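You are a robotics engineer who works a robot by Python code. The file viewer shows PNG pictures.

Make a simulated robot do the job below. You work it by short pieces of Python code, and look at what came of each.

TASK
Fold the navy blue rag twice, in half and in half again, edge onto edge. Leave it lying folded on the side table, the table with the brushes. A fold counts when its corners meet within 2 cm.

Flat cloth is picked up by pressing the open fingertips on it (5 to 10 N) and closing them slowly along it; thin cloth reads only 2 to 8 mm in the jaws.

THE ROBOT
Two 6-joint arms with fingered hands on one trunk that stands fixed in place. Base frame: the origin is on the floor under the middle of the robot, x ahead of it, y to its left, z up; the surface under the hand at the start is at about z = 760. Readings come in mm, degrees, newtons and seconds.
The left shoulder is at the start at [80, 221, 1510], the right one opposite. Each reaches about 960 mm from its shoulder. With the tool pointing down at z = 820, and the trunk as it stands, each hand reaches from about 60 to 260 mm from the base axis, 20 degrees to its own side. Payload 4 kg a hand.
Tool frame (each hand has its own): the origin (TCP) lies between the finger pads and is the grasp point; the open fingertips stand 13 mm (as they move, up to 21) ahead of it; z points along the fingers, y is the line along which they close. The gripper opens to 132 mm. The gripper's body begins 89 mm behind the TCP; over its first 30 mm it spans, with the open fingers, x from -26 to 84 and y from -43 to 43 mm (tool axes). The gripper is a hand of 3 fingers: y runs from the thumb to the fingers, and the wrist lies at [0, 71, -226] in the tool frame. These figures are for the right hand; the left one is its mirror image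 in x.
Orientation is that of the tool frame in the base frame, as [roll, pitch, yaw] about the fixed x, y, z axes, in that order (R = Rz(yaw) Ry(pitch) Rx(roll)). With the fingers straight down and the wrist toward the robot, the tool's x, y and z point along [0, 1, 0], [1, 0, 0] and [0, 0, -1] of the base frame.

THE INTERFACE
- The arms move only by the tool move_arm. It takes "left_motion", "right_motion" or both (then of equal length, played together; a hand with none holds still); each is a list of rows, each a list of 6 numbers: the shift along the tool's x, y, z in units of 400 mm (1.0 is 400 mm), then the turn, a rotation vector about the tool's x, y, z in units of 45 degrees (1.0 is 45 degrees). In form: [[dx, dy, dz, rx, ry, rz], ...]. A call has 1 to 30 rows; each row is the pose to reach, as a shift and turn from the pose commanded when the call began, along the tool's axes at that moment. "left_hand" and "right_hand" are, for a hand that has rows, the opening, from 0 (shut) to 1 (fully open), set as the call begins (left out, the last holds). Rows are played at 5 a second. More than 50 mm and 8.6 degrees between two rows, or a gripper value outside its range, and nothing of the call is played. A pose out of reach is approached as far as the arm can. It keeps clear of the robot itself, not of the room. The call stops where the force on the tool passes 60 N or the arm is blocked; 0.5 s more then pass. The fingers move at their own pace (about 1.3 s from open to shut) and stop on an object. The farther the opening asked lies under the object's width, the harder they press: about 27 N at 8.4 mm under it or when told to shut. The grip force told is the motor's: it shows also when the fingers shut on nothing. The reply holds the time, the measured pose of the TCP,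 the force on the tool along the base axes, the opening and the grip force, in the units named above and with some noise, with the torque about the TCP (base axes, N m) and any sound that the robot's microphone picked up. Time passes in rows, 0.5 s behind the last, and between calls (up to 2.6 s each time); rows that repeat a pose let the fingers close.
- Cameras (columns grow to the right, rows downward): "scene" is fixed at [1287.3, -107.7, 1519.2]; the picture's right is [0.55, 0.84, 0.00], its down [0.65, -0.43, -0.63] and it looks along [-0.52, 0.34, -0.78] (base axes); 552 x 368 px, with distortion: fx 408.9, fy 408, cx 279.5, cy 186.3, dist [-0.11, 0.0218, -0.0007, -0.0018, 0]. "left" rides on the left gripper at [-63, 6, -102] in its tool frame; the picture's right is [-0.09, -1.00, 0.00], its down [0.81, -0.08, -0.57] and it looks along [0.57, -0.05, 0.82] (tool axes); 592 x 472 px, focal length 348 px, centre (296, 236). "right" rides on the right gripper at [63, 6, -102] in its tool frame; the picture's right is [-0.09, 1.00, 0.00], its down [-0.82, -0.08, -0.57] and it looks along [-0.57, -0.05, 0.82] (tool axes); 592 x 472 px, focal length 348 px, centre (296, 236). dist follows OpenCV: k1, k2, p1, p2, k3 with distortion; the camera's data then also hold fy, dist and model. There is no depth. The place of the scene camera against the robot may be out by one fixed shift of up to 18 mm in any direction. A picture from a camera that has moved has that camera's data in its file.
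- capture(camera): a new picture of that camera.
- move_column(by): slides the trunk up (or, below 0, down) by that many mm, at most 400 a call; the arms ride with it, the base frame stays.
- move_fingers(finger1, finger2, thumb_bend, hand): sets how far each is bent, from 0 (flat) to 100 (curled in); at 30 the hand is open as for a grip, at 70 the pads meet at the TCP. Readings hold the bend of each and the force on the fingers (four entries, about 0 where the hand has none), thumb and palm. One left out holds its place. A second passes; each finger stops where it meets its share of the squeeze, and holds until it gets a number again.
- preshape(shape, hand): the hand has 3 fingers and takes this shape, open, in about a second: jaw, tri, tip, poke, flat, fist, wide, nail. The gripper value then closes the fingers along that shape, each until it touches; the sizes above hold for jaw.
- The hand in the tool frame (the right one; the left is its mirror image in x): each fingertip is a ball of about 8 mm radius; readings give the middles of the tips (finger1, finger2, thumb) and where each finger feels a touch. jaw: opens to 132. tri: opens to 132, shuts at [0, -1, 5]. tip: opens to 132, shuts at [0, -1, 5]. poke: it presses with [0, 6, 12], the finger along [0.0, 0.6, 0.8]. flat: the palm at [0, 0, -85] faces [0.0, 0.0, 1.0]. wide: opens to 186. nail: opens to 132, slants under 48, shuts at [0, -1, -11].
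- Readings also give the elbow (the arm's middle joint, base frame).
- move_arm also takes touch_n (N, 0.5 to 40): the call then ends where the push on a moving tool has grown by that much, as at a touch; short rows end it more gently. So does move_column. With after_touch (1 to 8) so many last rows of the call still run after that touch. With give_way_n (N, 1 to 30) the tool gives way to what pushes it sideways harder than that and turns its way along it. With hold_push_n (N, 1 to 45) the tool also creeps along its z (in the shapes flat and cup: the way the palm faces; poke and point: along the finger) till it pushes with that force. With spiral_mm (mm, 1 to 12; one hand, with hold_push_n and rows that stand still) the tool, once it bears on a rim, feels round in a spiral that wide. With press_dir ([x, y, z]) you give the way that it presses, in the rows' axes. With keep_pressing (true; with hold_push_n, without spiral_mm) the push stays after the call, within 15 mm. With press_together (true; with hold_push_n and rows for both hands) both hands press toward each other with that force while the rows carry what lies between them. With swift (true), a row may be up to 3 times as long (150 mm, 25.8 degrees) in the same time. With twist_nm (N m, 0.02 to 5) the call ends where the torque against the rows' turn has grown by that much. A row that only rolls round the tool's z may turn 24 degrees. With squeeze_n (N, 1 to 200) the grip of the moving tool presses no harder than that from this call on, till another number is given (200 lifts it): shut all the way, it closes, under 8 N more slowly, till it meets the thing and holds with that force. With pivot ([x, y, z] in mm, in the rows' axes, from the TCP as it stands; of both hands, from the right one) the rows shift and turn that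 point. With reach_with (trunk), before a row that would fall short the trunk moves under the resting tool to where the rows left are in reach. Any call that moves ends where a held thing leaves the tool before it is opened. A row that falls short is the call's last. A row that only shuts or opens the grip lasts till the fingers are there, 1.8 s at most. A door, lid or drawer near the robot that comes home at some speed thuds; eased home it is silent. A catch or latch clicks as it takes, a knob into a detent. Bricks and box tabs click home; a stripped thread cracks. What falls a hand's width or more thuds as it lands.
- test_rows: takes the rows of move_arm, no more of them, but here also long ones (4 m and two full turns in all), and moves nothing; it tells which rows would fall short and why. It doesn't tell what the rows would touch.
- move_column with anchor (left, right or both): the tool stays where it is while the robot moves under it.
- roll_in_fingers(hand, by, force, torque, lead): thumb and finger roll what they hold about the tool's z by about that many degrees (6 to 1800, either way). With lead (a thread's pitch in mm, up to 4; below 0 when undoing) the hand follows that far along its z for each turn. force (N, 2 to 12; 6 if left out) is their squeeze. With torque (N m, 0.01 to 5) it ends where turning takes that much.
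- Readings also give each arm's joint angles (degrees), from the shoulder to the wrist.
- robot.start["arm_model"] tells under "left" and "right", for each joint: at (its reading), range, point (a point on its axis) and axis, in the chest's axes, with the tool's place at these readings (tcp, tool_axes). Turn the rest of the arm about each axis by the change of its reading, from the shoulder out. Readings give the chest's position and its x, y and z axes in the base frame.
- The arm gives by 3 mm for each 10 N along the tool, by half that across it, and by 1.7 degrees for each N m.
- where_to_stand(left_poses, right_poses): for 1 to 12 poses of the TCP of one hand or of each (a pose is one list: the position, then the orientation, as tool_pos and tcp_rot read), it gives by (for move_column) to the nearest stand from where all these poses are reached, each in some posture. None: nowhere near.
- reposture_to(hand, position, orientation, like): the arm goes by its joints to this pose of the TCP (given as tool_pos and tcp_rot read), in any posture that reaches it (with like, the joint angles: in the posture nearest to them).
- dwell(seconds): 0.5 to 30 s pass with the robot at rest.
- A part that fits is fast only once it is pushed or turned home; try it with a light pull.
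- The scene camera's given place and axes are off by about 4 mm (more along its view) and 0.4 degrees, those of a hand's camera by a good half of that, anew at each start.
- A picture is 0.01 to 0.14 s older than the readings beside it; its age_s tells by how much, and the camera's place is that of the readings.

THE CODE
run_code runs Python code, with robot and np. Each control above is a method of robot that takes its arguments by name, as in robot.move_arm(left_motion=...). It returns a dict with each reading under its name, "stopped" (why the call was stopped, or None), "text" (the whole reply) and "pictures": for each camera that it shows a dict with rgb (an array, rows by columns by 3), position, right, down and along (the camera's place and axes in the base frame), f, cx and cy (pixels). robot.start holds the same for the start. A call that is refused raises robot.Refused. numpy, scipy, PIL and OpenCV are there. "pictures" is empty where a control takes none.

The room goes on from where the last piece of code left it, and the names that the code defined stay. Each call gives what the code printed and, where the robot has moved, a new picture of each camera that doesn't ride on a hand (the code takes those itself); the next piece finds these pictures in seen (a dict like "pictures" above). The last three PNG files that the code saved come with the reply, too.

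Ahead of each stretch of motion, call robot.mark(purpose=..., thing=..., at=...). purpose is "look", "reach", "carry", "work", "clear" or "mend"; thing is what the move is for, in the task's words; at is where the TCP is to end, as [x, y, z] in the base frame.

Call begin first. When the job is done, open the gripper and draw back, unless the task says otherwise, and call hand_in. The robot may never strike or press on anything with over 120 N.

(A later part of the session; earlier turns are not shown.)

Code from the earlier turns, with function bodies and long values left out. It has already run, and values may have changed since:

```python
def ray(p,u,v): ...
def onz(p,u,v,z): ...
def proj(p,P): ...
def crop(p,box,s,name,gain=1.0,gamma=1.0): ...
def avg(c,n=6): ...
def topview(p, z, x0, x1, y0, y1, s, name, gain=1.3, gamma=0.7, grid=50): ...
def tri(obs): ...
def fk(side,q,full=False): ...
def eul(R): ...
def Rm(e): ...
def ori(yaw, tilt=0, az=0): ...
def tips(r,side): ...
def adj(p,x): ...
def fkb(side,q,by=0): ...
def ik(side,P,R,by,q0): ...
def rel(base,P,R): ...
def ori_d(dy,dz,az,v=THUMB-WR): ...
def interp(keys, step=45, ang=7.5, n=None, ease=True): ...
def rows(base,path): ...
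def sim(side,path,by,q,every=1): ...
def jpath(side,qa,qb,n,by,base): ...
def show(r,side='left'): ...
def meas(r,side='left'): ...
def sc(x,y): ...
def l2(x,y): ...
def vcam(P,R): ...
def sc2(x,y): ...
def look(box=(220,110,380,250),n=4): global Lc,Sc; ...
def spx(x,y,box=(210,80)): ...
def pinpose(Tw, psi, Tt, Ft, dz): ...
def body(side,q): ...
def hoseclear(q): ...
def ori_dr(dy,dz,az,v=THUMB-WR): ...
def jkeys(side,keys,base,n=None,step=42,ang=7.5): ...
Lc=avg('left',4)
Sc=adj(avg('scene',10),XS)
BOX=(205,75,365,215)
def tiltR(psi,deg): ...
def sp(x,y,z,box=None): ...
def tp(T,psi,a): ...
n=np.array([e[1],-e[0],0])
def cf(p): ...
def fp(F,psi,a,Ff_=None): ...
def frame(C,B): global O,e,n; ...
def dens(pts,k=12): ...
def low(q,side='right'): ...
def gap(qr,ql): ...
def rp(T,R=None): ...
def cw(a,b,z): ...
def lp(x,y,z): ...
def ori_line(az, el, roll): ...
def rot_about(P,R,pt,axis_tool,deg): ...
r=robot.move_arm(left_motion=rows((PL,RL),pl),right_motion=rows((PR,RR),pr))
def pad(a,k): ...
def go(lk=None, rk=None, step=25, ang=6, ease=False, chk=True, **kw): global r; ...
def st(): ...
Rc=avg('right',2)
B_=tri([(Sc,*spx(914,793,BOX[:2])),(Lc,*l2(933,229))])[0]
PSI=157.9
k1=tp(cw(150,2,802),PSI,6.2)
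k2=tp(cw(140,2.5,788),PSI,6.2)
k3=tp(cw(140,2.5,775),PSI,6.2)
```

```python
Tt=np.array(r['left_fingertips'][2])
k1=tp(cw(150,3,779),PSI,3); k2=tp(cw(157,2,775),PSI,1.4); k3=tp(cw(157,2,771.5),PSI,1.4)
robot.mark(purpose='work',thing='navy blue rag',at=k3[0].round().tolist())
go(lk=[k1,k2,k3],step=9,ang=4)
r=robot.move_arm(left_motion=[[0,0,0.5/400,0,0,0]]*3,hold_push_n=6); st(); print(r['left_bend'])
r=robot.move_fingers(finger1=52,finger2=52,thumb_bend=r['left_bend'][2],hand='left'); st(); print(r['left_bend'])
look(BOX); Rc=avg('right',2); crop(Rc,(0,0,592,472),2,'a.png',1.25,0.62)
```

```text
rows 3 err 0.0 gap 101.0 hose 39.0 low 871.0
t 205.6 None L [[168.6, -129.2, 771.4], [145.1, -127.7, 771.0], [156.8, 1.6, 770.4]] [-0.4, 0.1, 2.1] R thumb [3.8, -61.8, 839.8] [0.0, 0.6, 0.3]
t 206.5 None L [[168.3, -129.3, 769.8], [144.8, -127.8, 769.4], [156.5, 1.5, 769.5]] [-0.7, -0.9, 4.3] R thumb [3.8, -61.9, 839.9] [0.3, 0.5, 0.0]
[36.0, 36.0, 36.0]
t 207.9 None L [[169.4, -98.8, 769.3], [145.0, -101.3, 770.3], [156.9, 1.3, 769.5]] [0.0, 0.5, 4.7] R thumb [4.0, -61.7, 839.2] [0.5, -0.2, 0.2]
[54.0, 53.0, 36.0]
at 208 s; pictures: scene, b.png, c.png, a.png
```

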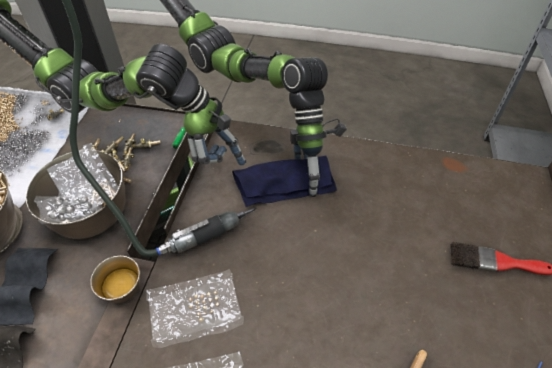

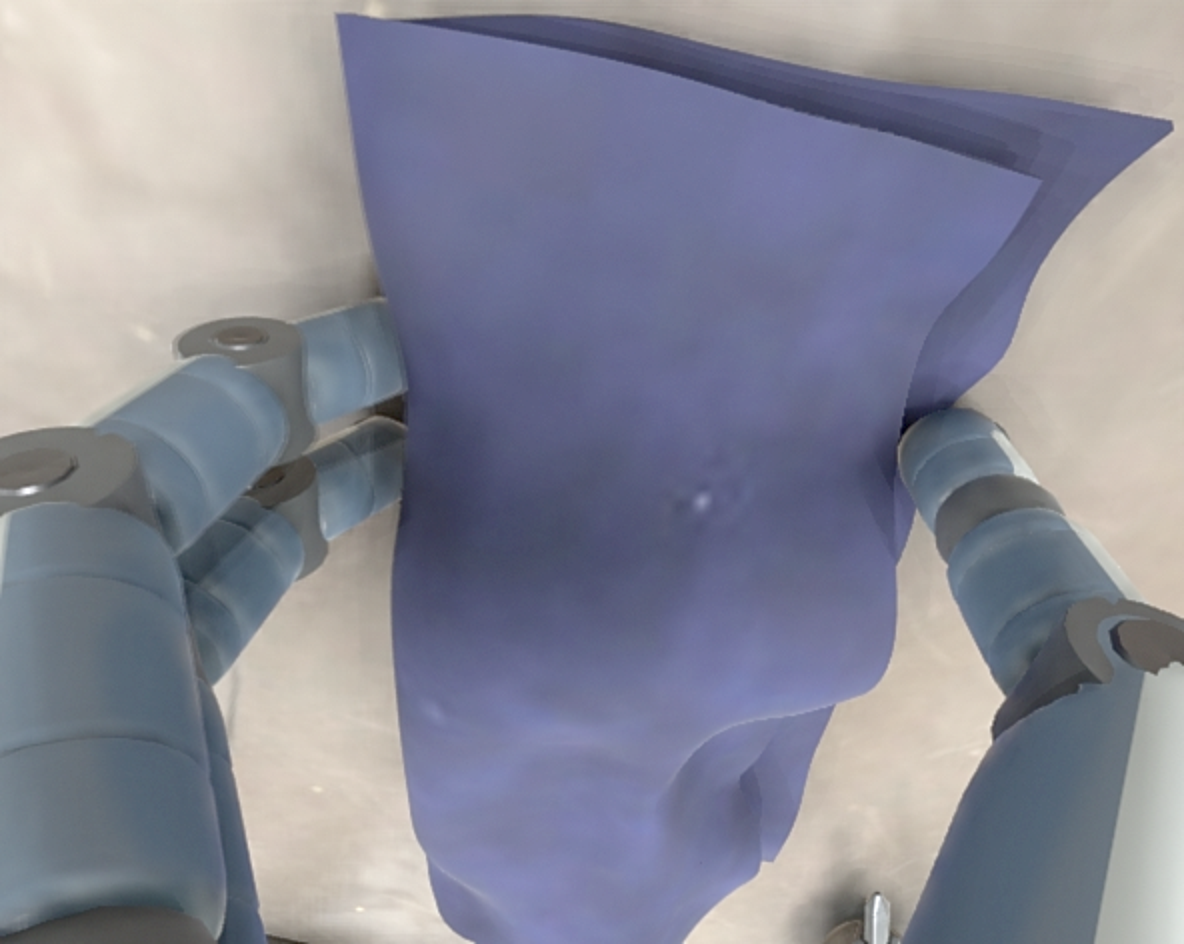

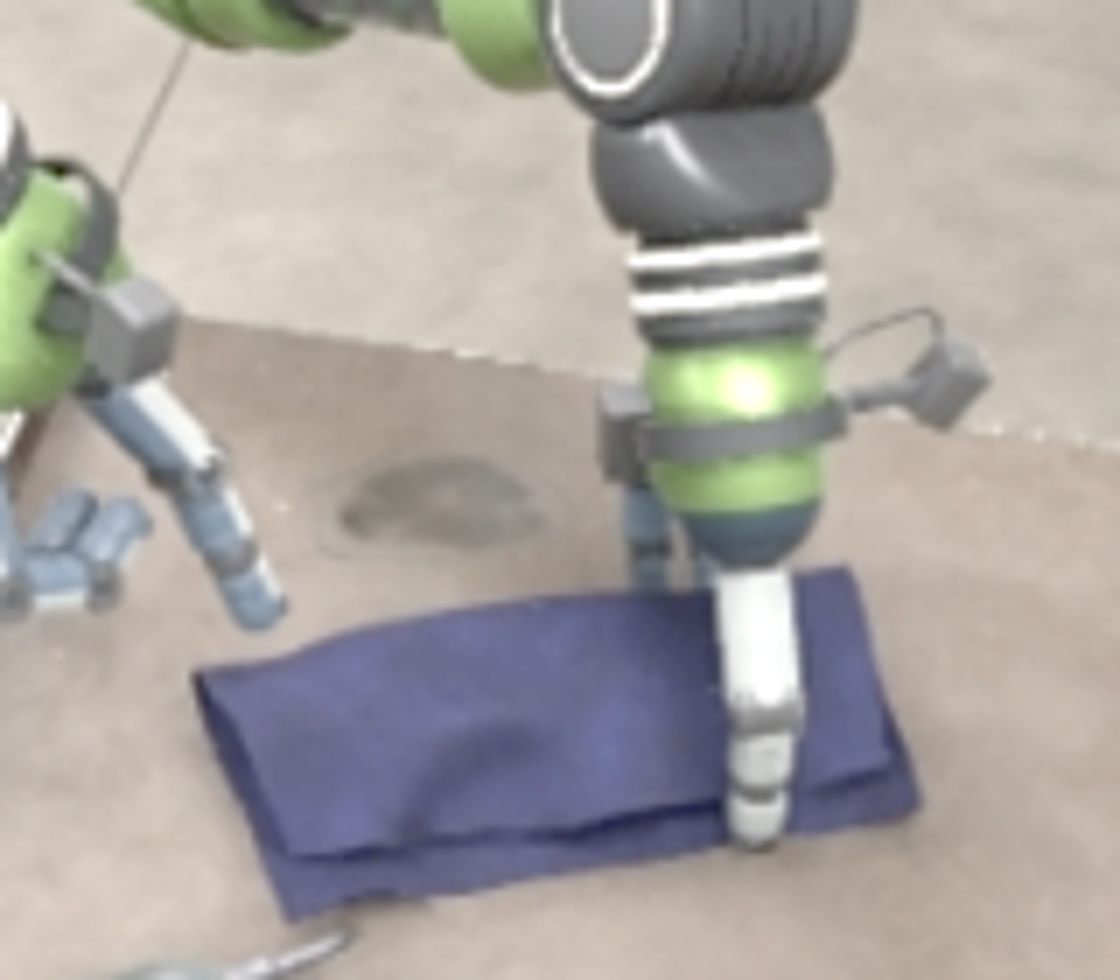

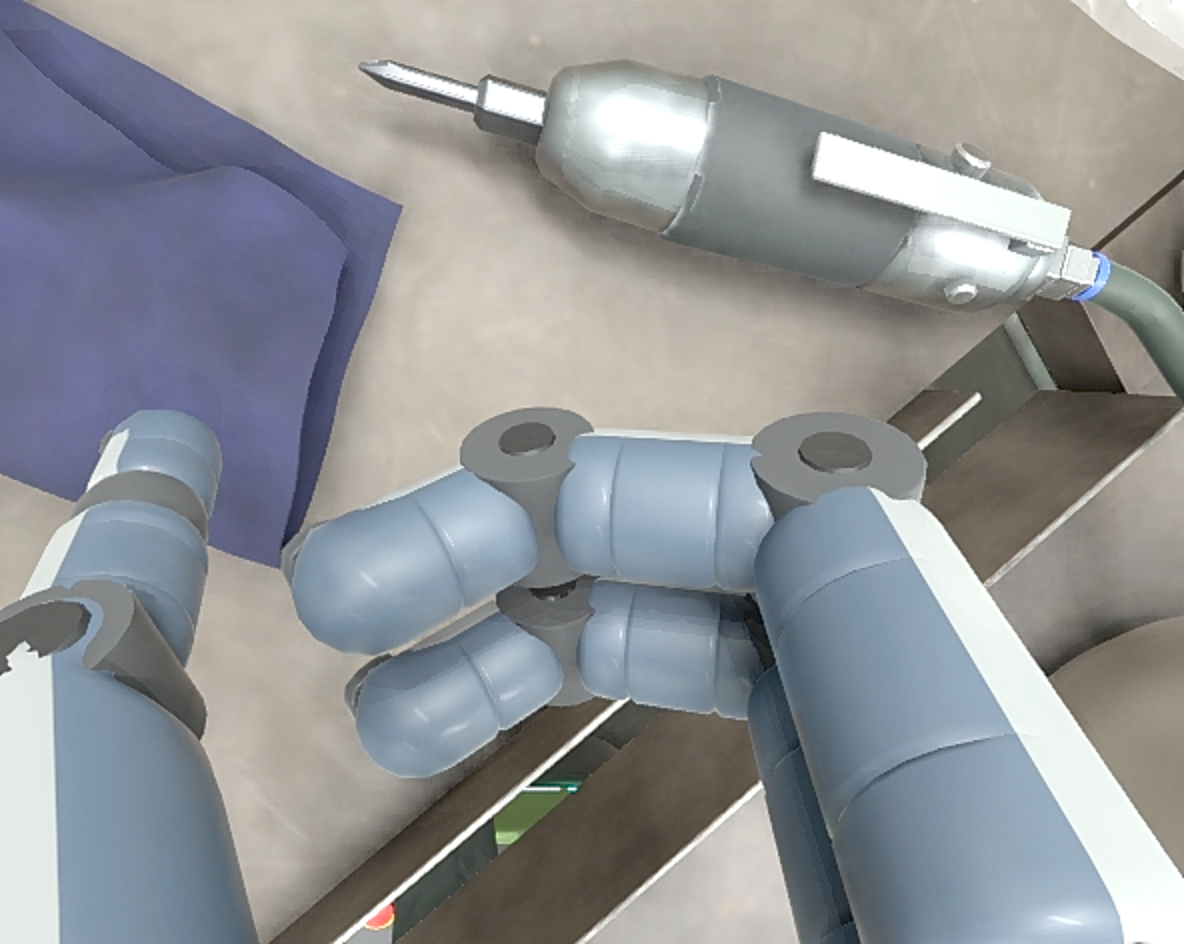

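```python
def t2(s=None,l=None,rr=None):
    o=[]
    if s: o.append((Sc,*spx(*s,BOX[:2])))
    if l: o.append((Lc,*l2(*l)))
    if rr: o.append((Rc,*l2(*rr)))
    t_=tri(o); return cf(t_[0]).tolist(),t_[1][0]
print('A',t2((892,760),(1042,180)),'B',t2((922,808),(1173,122)),'NL',t2((849,568),(338,15)))
print('C',t2((290,920),None,(402,206)),'D',t2((292,852),None,(347,246)),'NR',t2((195,672),None,(282,567)))
for z in (775,782,790): print('nose',[lp(*uv,z) for uv in [(370,220),(405,370),(402,500),(392,620),(410,800)]])
for z in (775,782,790): print(z,[cf(sp(*uv,z))[:2].tolist() for uv in [(300,648),(420,615),(520,598),(630,592),(810,570)]])
print('bot edge',[lp(*uv,763) for uv in [(1080,215),(1030,290),(1003,355),(950,403),(912,520),(895,565),(833,710)]])
for z in (775,790): print('top edge',[lp(*uv,z) for uv in [(975,275),(930,335),(905,410),(893,550),(890,660)]])
for z in (775,790): print('S top edge',[cf(sp(*uv,z))[:2].tolist() for uv in [(810,785),(715,800),(640,812),(540,832),(450,835)]])
```

```text
A ([207.4, -7.9, 778.3], 1.1) B ([214.3, 9.4, 772.0], 0.4) NL ([216.9, -97.8, 777.3], 1.4)
C ([2.0, 9.3, 764.0], 0.4) D ([6.9, -9.1, 776.3], 1.2) NR ([-15.6, -96.2, 772.3], 0.0)
nose [array([191.4, -97.7, 775. ]), array([168.1, -94.2, 775. ]), array([141.3, -96.4, 775. ]), array([ 108.9, -100.5,  775. ]), array([  39. , -100.8,  775. ])]
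nose [array([193.6, -95.6, 782. ]), array([171.8, -92.3, 782. ]), array([146.9, -94.4, 782. ]), array([116.8, -98.2, 782. ]), array([ 51.7, -98.4, 782. ])]
nose [array([196. , -93.2, 790. ]), array([176.1, -90.2, 790. ]), array([153.3, -92. , 790. ]), array([125.7, -95.6, 790. ]), array([ 66.3, -95.7, 790. ])]
775 [[21.4, -97.9], [64.9, -105.3], [100.9, -106.6], [139.5, -102.0], [204.8, -100.4]]
782 [[20.9, -91.7], [63.9, -98.9], [99.6, -100.2], [137.8, -95.8], [202.6, -94.2]]
790 [[20.3, -84.5], [62.9, -91.7], [98.1, -92.9], [136.0, -88.5], [200.0, -87.0]]
bot edge [array([199.5,   9.1, 763. ]), array([187.2,   6.9, 763. ]), array([175.4,   7.5, 763. ]), array([165.2,   2.1, 763. ]), array([137.7,   5. , 763. ]), array([125.2,   5.8, 763. ]), array([ 74.4,   7.3, 763. ])]
top edge [array([192.3,  -9.9, 775. ]), array([182.5, -12.9, 775. ]), array([169.2, -12.1, 775. ]), array([139.2,  -3.6, 775. ]), array([108.5,   6.5, 775. ])]
top edge [array([196.8, -18.4, 790. ]), array([188.4, -21. , 790. ]), array([177.1, -20.2, 790. ]), array([151.6, -13. , 790. ]), array([125.4,  -4.5, 790. ])]
S top edge [[179.5, -4.9], [146.8, -4.7], [121.2, -4.4], [87.0, -2.5], [57.7, -6.9]]
S top edge [[175.2, 6.7], [143.1, 6.8], [118.1, 7.1], [84.6, 9.0], [55.9, 4.6]]
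at 208 s; pictures: none, as the robot has not moved
```

```python
robot.mark(purpose='work',thing='navy blue rag',at=list(r['left_tool_pos']))
r=robot.move_fingers(finger1=58,finger2=58,thumb_bend=36,hand='left'); st()
RS3=ori_line(221,45,64)
robot.mark(purpose='reach',thing='navy blue rag',at=rp(cw(112,-14,808),RS3)[0].round().tolist())
go(rk=[rp(cw(60,-35,828),ori_line(228,53,62)),rp(cw(112,-14,808),RS3)],step=32,ang=7)
look(BOX); Rc=avg('right',2); crop(Rc,(0,0,592,472),2,'a.png',1.25,0.62)
```

```text
t 208.9 None L [[169.2, -95.0, 769.6], [145.1, -95.9, 770.4], [156.9, 1.3, 769.5]] [-0.3, 0.2, 5.3] R thumb [4.0, -61.7, 839.2] [0.6, 1.0, 0.5]
rows 4 err 0.0 gap 23.0 hose 47.0 low 881.0
t 210.3 None L [[169.2, -95.0, 769.6], [144.9, -94.4, 769.1], [156.9, 1.3, 769.5]] [-0.5, 0.0, 4.8] R thumb [111.5, -15.9, 808.6] [0.2, -0.2, 0.4]
at 210 s; pictures: scene, b.png, c.png, a.png
```

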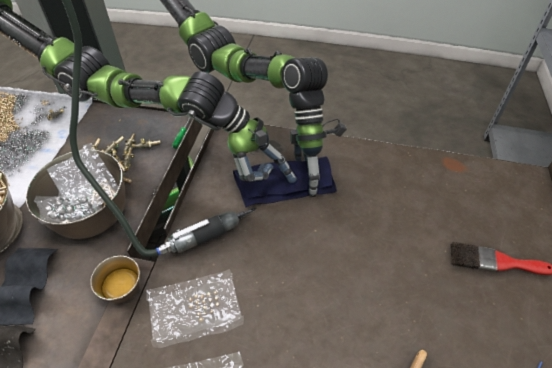

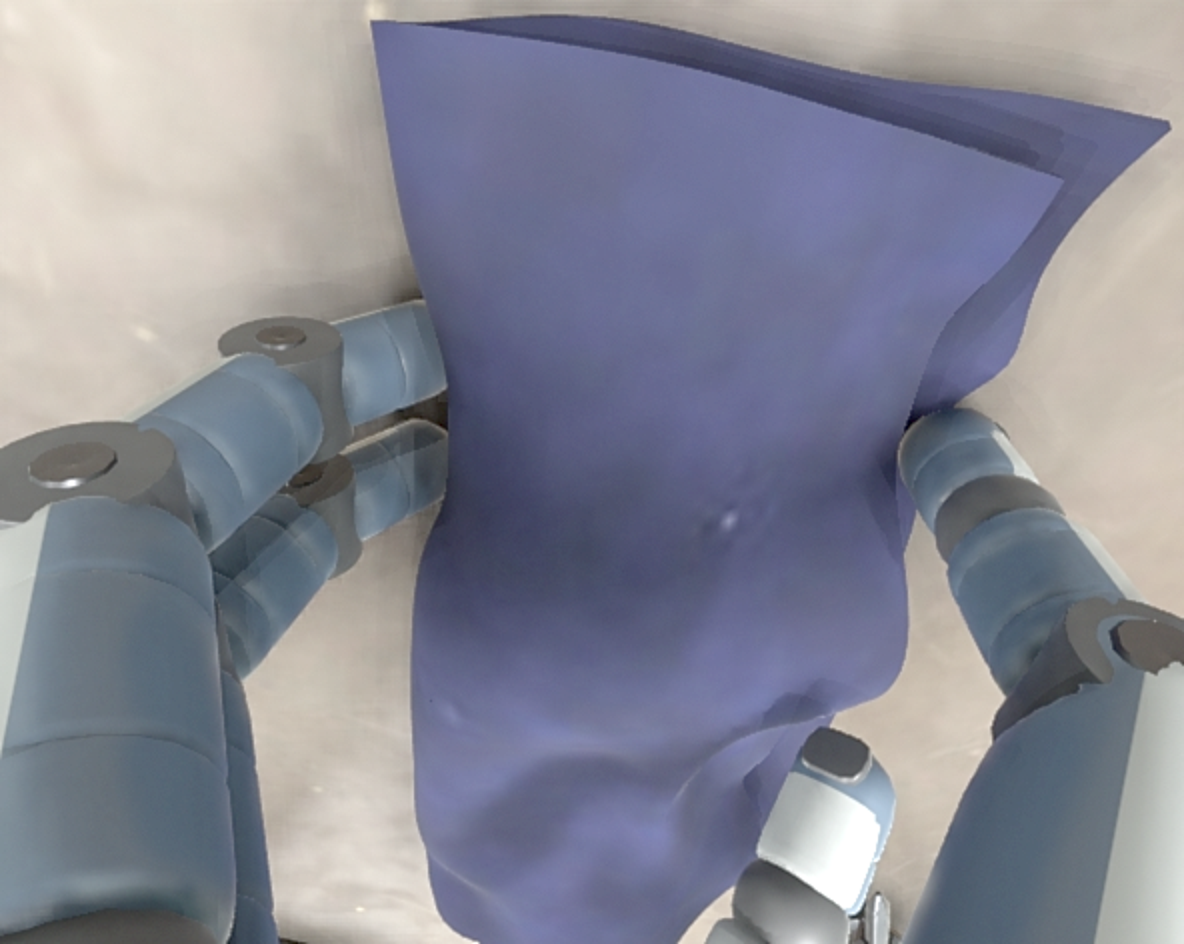

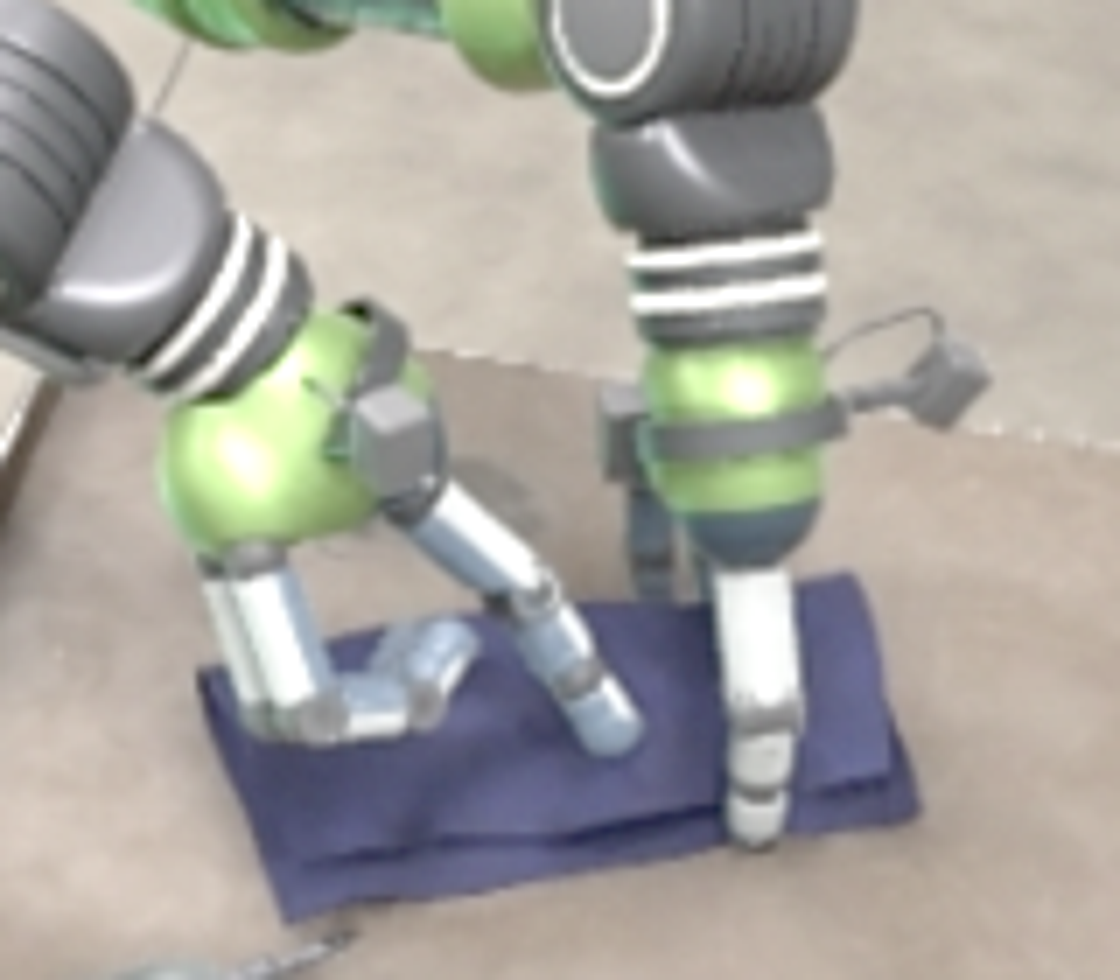

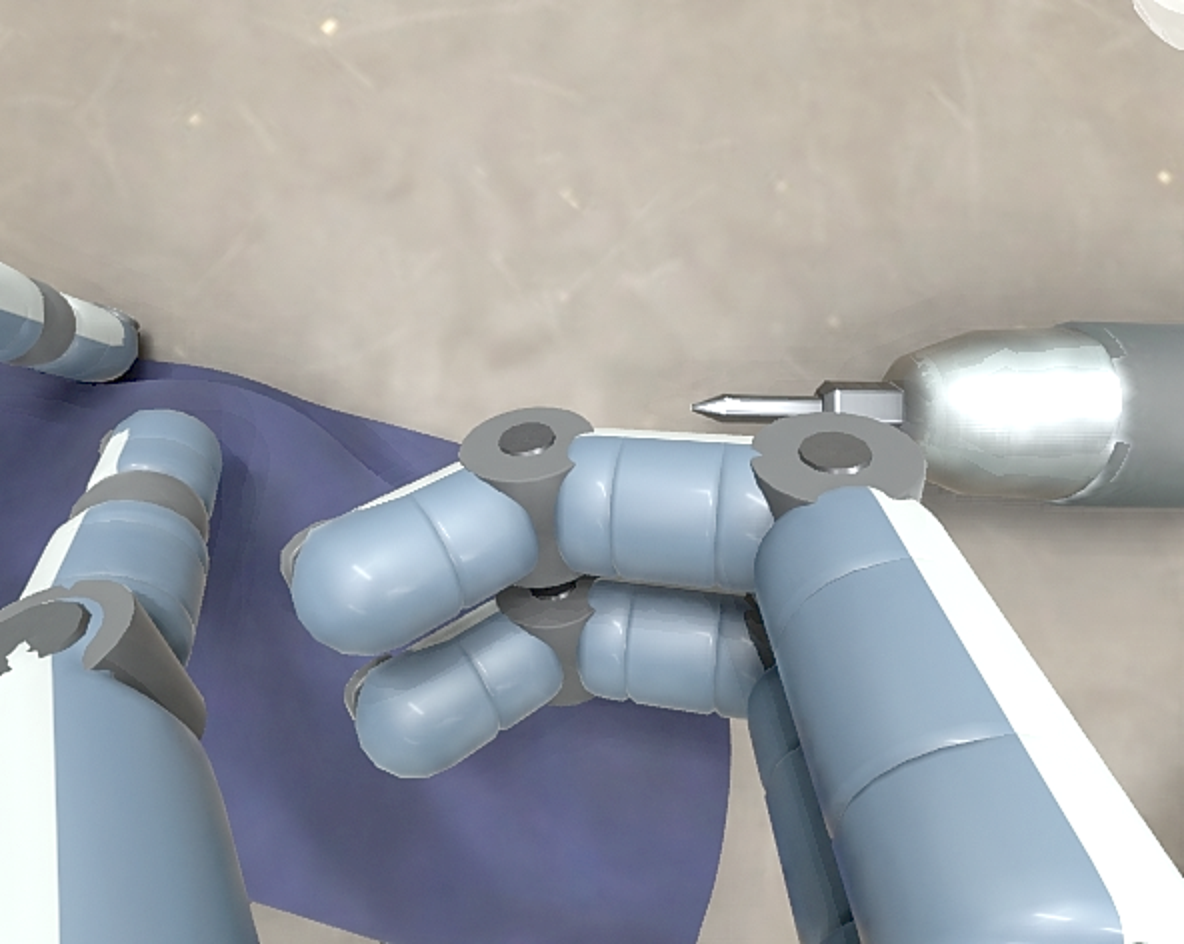

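```python
def press(side,N=7,k=(1.5,2.5,2.5,2.5),keep=True):
    global r
    P,R=meas(r,side); dn=(R.T@np.array([0,0,-1.]))
    a={side+'_motion':[list(dn*x/400)+[0,0,0] for x in k]}
    r=robot.move_arm(hold_push_n=N,press_dir=dn.tolist(),keep_pressing=keep,**a); st()
robot.mark(purpose='work',thing='navy blue rag',at=rp(cw(115,-11,773),RS3)[0].round().tolist())
go(rk=[rp(cw(114,-13,793),RS3),rp(cw(115,-11,777),RS3)],step=11)
press('right',7)
look(BOX); Rc=avg('right',2); crop(Rc,(0,0,592,472),2,'a.png',1.25,0.62)
```

```text
rows 4 err 0.0 gap 24.0 hose 87.0 low 904.0
t 211.6 None L [[169.2, -95.0, 769.6], [144.9, -94.4, 769.1], [156.9, 1.3, 769.5]] [0.0, 0.0, 5.6] R thumb [115.8, -8.1, 775.5] [0.4, -0.5, 0.1]
t 212.6 None L [[169.1, -95.4, 769.8], [144.8, -94.8, 769.3], [156.8, 0.9, 769.5]] [-0.7, -0.6, 4.2] R thumb [116.6, -10.9, 772.8] [-1.6, -0.8, 8.0]
at 213 s; pictures: scene, b.png, c.png, a.png
```

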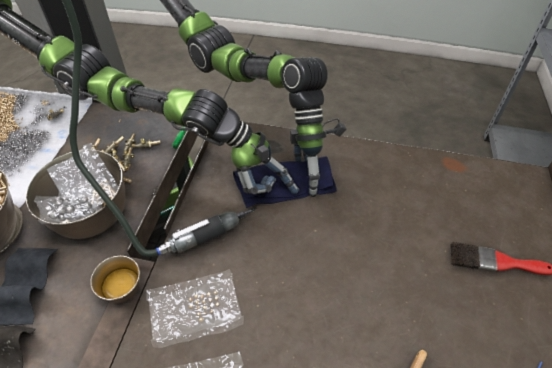

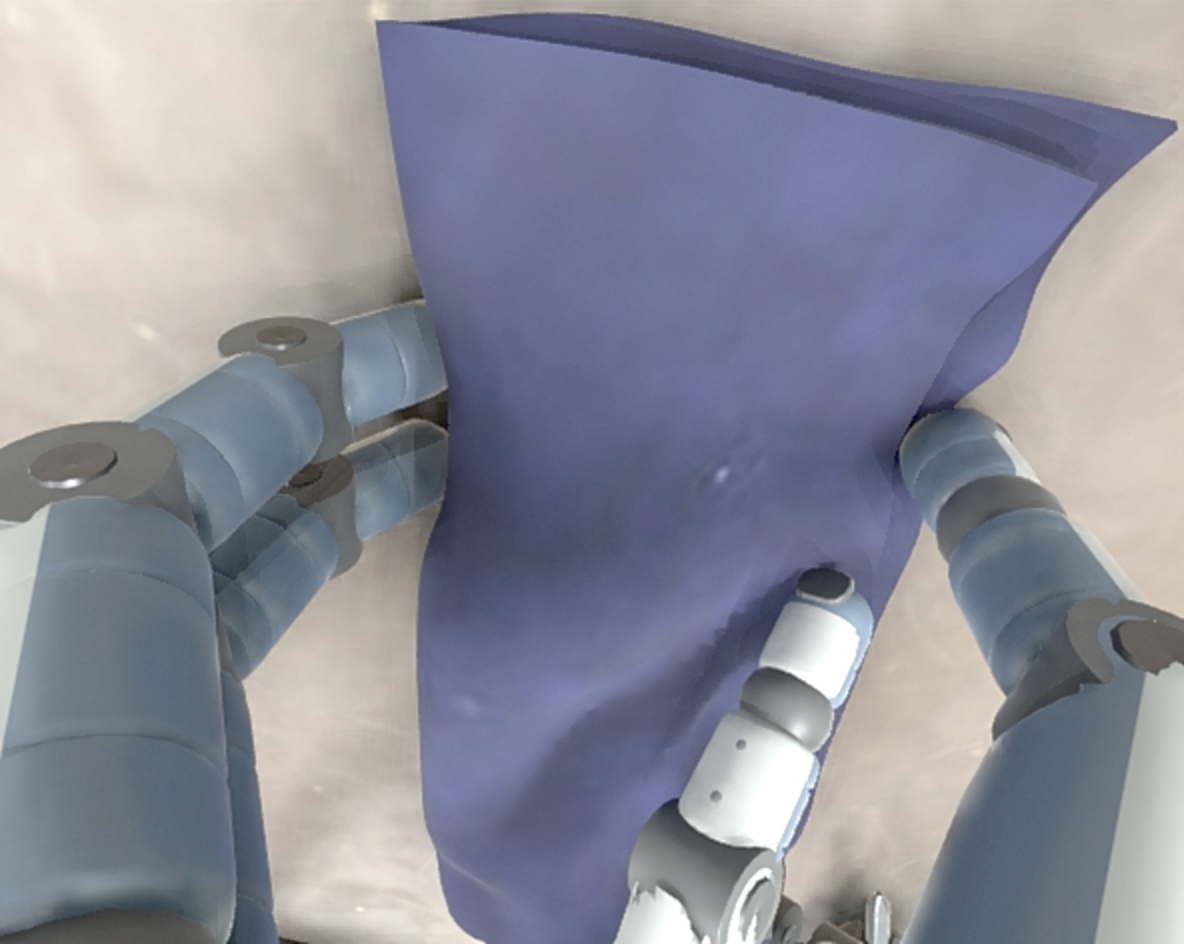

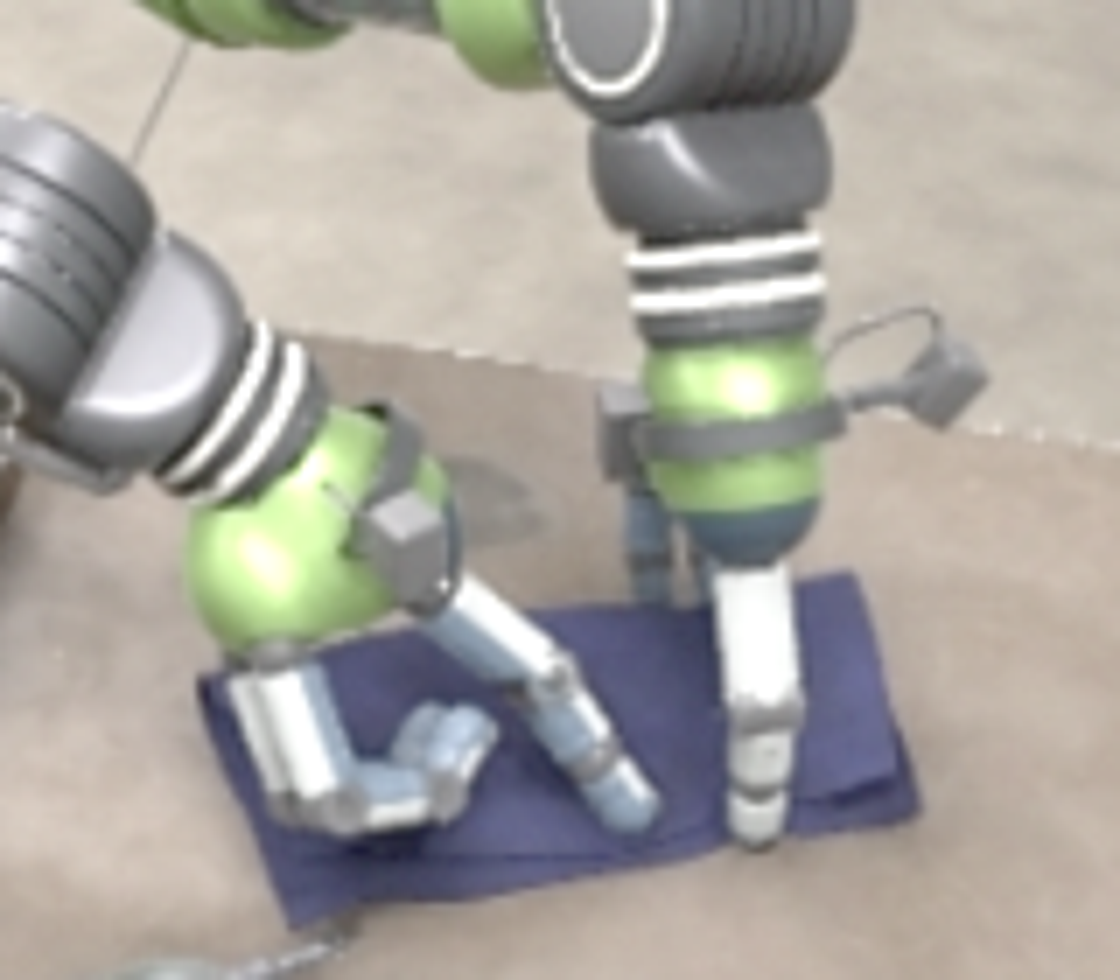

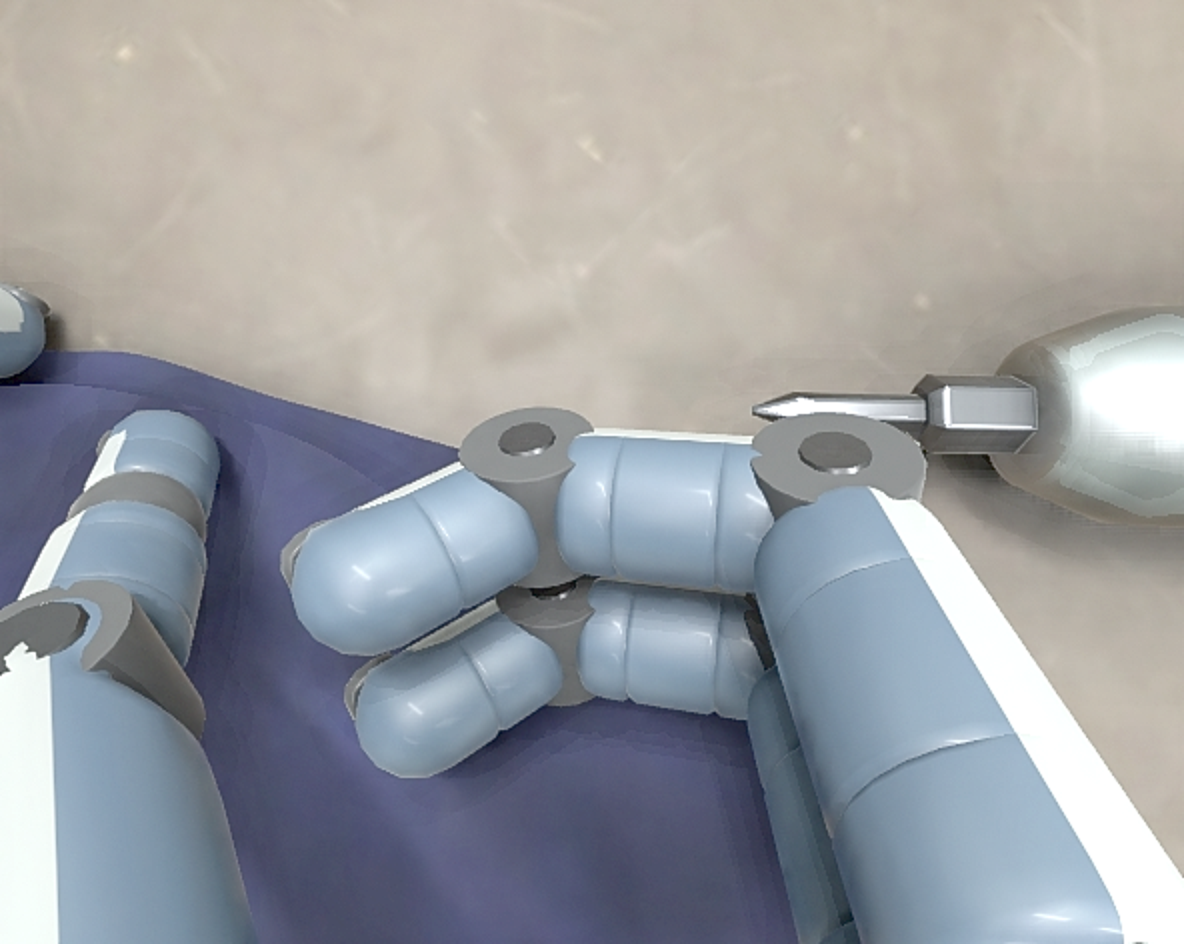

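```python
PL,RL=meas(r,'left')
robot.mark(purpose='work',thing='navy blue rag',at=(PL+[0,0,32]).round().tolist())
go(lk=[(PL+[0,0,3],RL),(PL+[0,0,16]+1*n,RL),(PL+[0,0,32],RL)],step=14,left_hand=0.86)
look(BOX)
```

```text
rows 3 err 0.0 gap 28.0 hose 90.0 low 901.0
t 214.0 None L [[167.8, -127.2, 799.6], [145.2, -127.6, 800.3], [156.1, 3.0, 797.1]] [-0.4, -0.1, 0.9] R thumb [117.0, -10.3, 772.6] [-0.7, 0.4, 8.2]
at 214 s; pictures: scene, b.png, c.png
```

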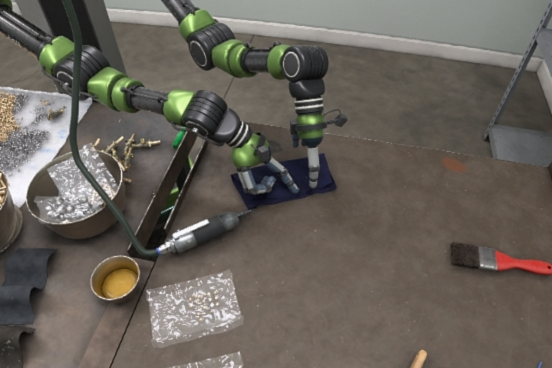

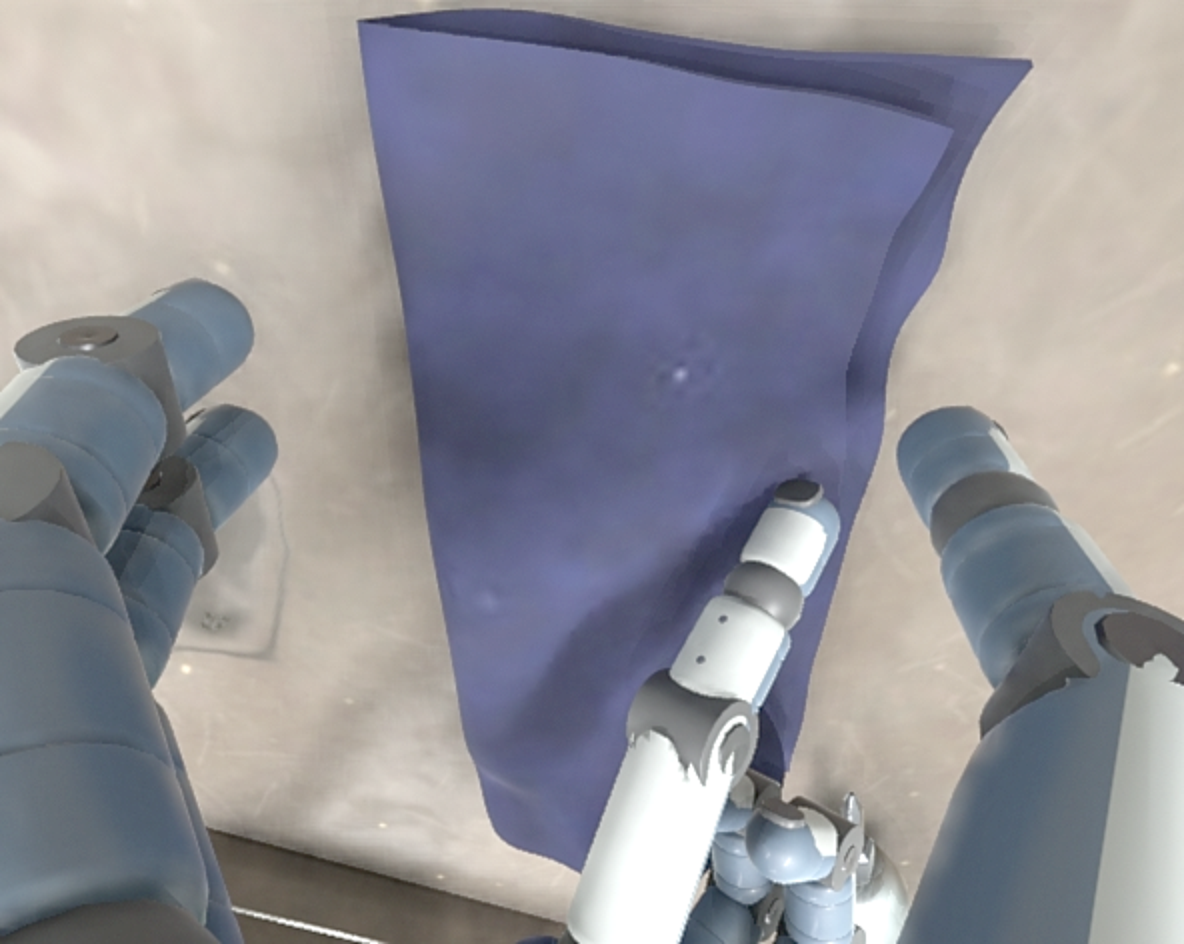

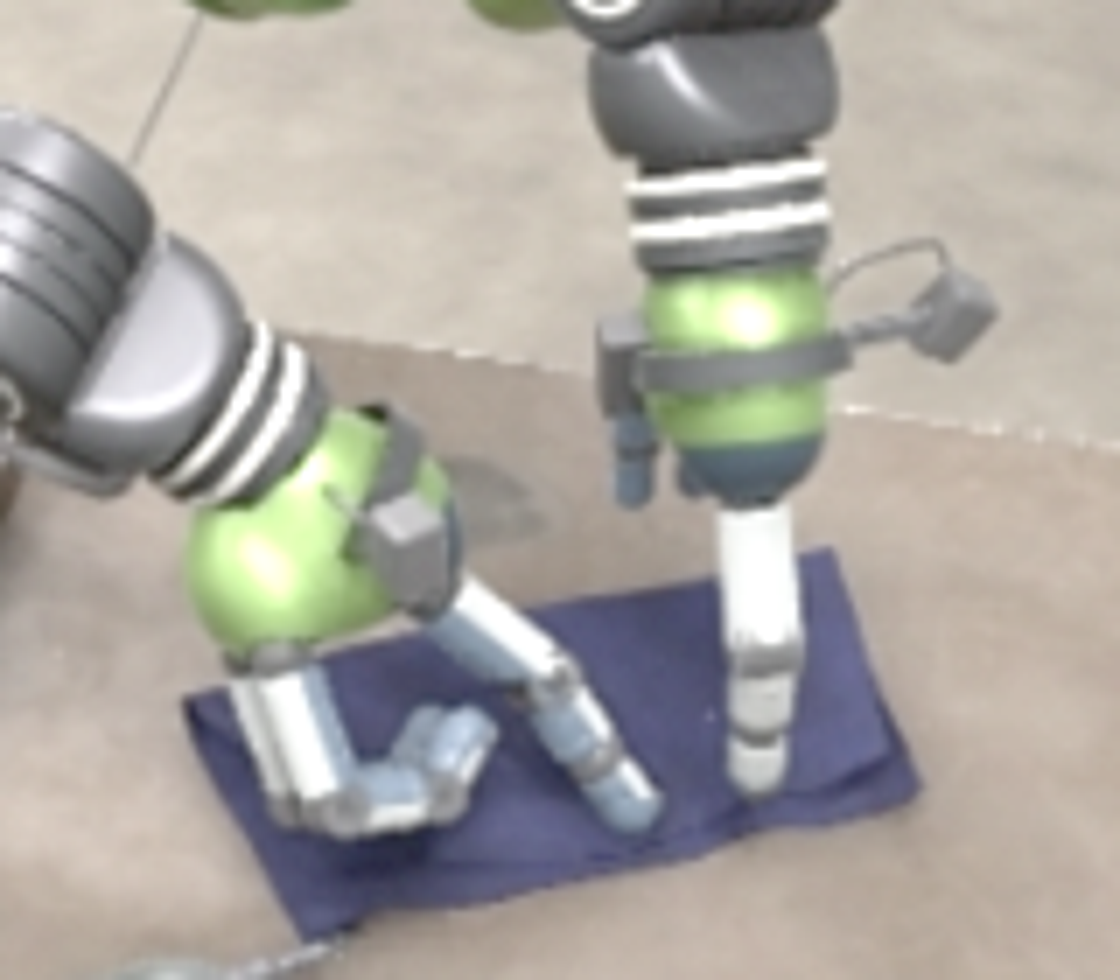

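```python
Rc=avg('right',2); crop(Rc,(0,0,592,472),2,'a.png',1.25,0.62)
B_=tri([(Sc,*spx(922,790,BOX[:2])),(Lc,*l2(1032,62))])[0]
frame(sp(303,940,763),B_); st()
print('A',t2((892,745),(952,128)),'NL',t2((832,548),(358,21)),'NR',cf(sp(183,698,770)))
for z in (772,780,790): print('nose',[lp(*uv,z) for uv in [(385,190),(408,340),(425,490),(445,620),(468,745)]])
for z in (772,780,790): print(z,[cf(sp(*uv,z))[:2].tolist() for uv in [(330,660),(410,630),(540,606),(630,594),(710,580)]])
print('bot edge',[lp(*uv,763) for uv in [(960,185),(943,255),(900,330),(885,400),(878,460),(830,610),(800,730)]])
for z in (770,780): print('top edge',[lp(*uv,z) for uv in [(900,225),(870,310),(848,375),(843,460)]])
topview(Sc,765,660,900,110,430,3.5,'d.png',1.4,0.62)
```

```text
axis 71.9 C [807.5 143.2 763. ] B [873.3 345.  772.7] [212.3   0.  772.7]
t 214.0 None L [[172.7, -132.9, 799.6], [150.1, -134.8, 800.3], [151.9, -3.8, 797.1]] [-0.4, -0.1, 0.9] R thumb [113.9, -19.8, 772.6] [-0.7, 0.4, 8.2]
A ([204.5, -13.9, 782.8], 1.0) NL ([215.8, -106.2, 781.9], 0.6) NR [ -18.5 -106.1  770. ]
nose [array([ 188.9, -109.2,  772. ]), array([ 159.1, -108.8,  772. ]), array([ 120.2, -109.7,  772. ]), array([  75.2, -109.3,  772. ]), array([  16.7, -107.5,  772. ])]
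nose [array([ 190.8, -106.7,  780. ]), array([ 162.8, -106.3,  780. ]), array([ 126.2, -107.2,  780. ]), array([  84. , -106.8,  780. ]), array([  28.9, -105.2,  780. ])]
nose [array([ 193.2, -103.7,  790. ]), array([ 167.5, -103.3,  790. ]), array([ 133.8, -104.1,  790. ]), array([  94.9, -103.8,  790. ]), array([  44.2, -102.2,  790. ])]
772 [[33.9, -108.3], [64.1, -114.8], [111.0, -114.1], [143.3, -111.5], [172.8, -110.7]]
780 [[32.7, -101.3], [62.5, -107.8], [109.0, -107.1], [141.0, -104.4], [170.1, -103.7]]
790 [[31.2, -92.5], [60.6, -98.9], [106.5, -98.3], [138.1, -95.6], [166.8, -94.9]]
bot edge [array([190.9,  -0.9, 763. ]), array([1.775e+02, 1.000e-01, 7.630e+02]), array([161.1,  -4.1, 763. ]), array([143.9,  -2.7, 763. ]), array([127.3,  -0. , 763. ]), array([ 7.53e+01, -3.00e-01,  7.63e+02]), array([ 18.4,   2.2, 763. ])]
top edge [array([185., -13., 770.]), array([168.1, -14.4, 770. ]), array([153.5, -15.4, 770. ]), array([131.6, -11.4, 770. ])]
top edge [array([187.7, -17.1, 780. ]), array([172.1, -18.4, 780. ]), array([158.5, -19.3, 780. ]), array([138.2, -15.6, 780. ])]
at 214 s; pictures: a.png, d.png
```

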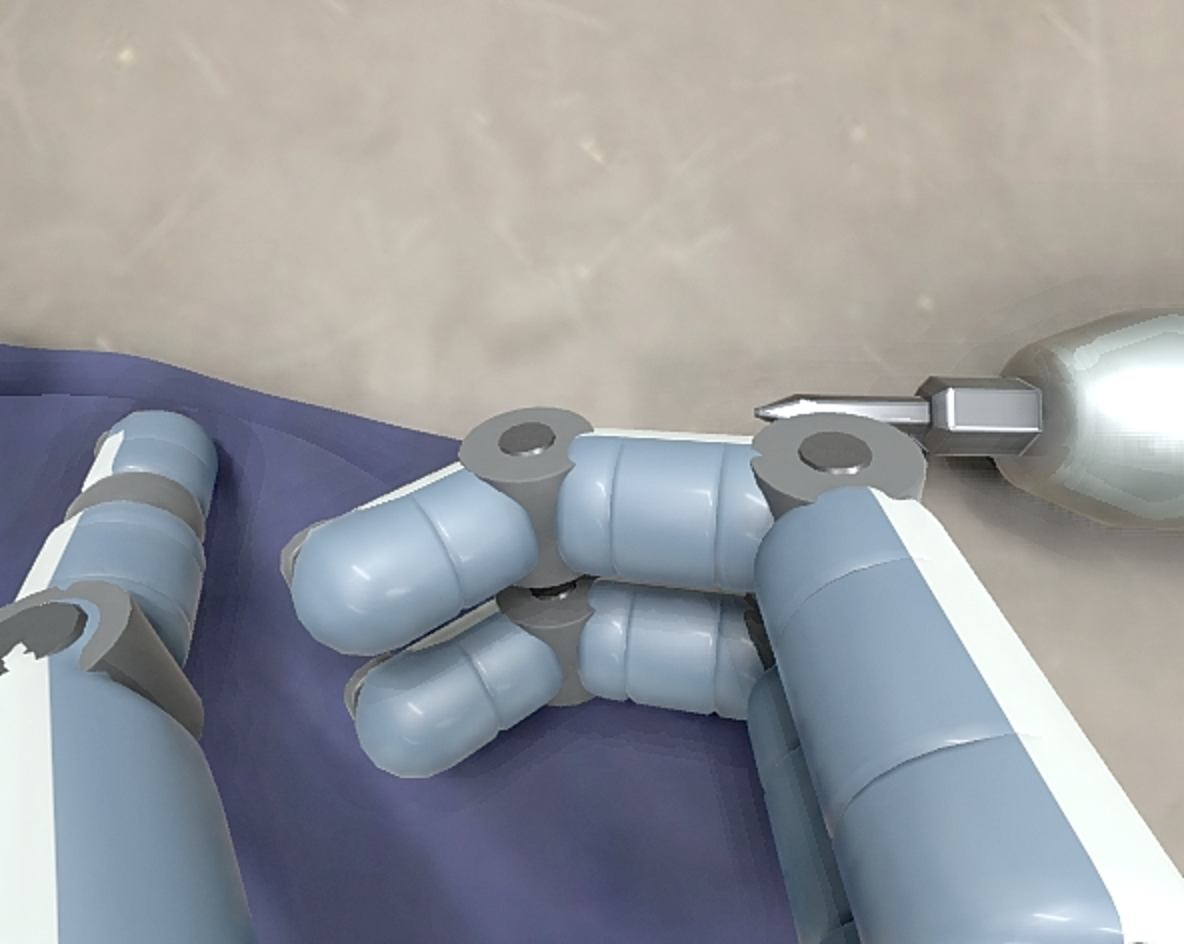

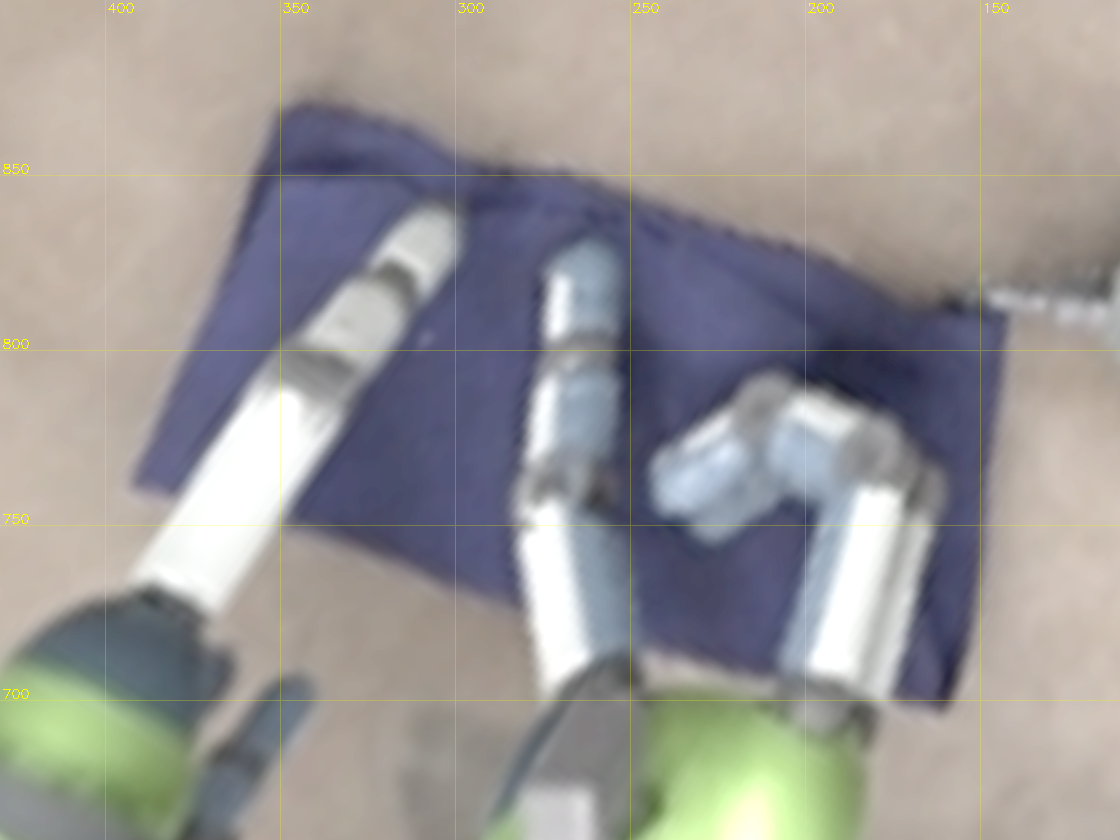

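```python
Tt=np.array([0,-34.2,4.0]); PSI=161.9
k1=tp(cw(160,-48,797),PSI,6); k2=tp(cw(163,-51,785),PSI,8); k3=tp(cw(163,-51,775.5),PSI,8)
robot.mark(purpose='work',thing='navy blue rag',at=k3[0].round().tolist())
go(lk=[k1,k2,k3],step=11,ang=4,left_hand=0.39)
press('left',6,k=(1,2,2,2),keep=False); print(r['left_bend'])
look(BOX)
for z in (772,780,790): print('nose',[lp(*uv,z) for uv in [(400,330)]])
```

```text
rows 4 err 0.0 gap 32.0 hose 90.0 low 900.0
t 215.3 None L [[176.3, -120.0, 786.2], [152.0, -119.1, 784.5], [164.0, -48.9, 776.2]] [0.5, -0.9, -0.6] R thumb [113.8, -19.7, 772.6] [-0.1, -0.7, 7.7]
t 216.5 None L [[175.9, -116.6, 779.9], [152.3, -116.2, 780.3], [163.1, -50.1, 771.8]] [0.4, 1.2, 5.8] R thumb [113.8, -19.6, 772.6] [0.2, -0.7, 6.8]
[55.0, 55.0, 54.0]
nose [array([ 172.8, -120.5,  772. ])]
nose [array([ 176.6, -117.3,  780. ])]
nose [array([ 181.3, -113.4,  790. ])]
at 217 s; pictures: scene, b.png, c.png
```

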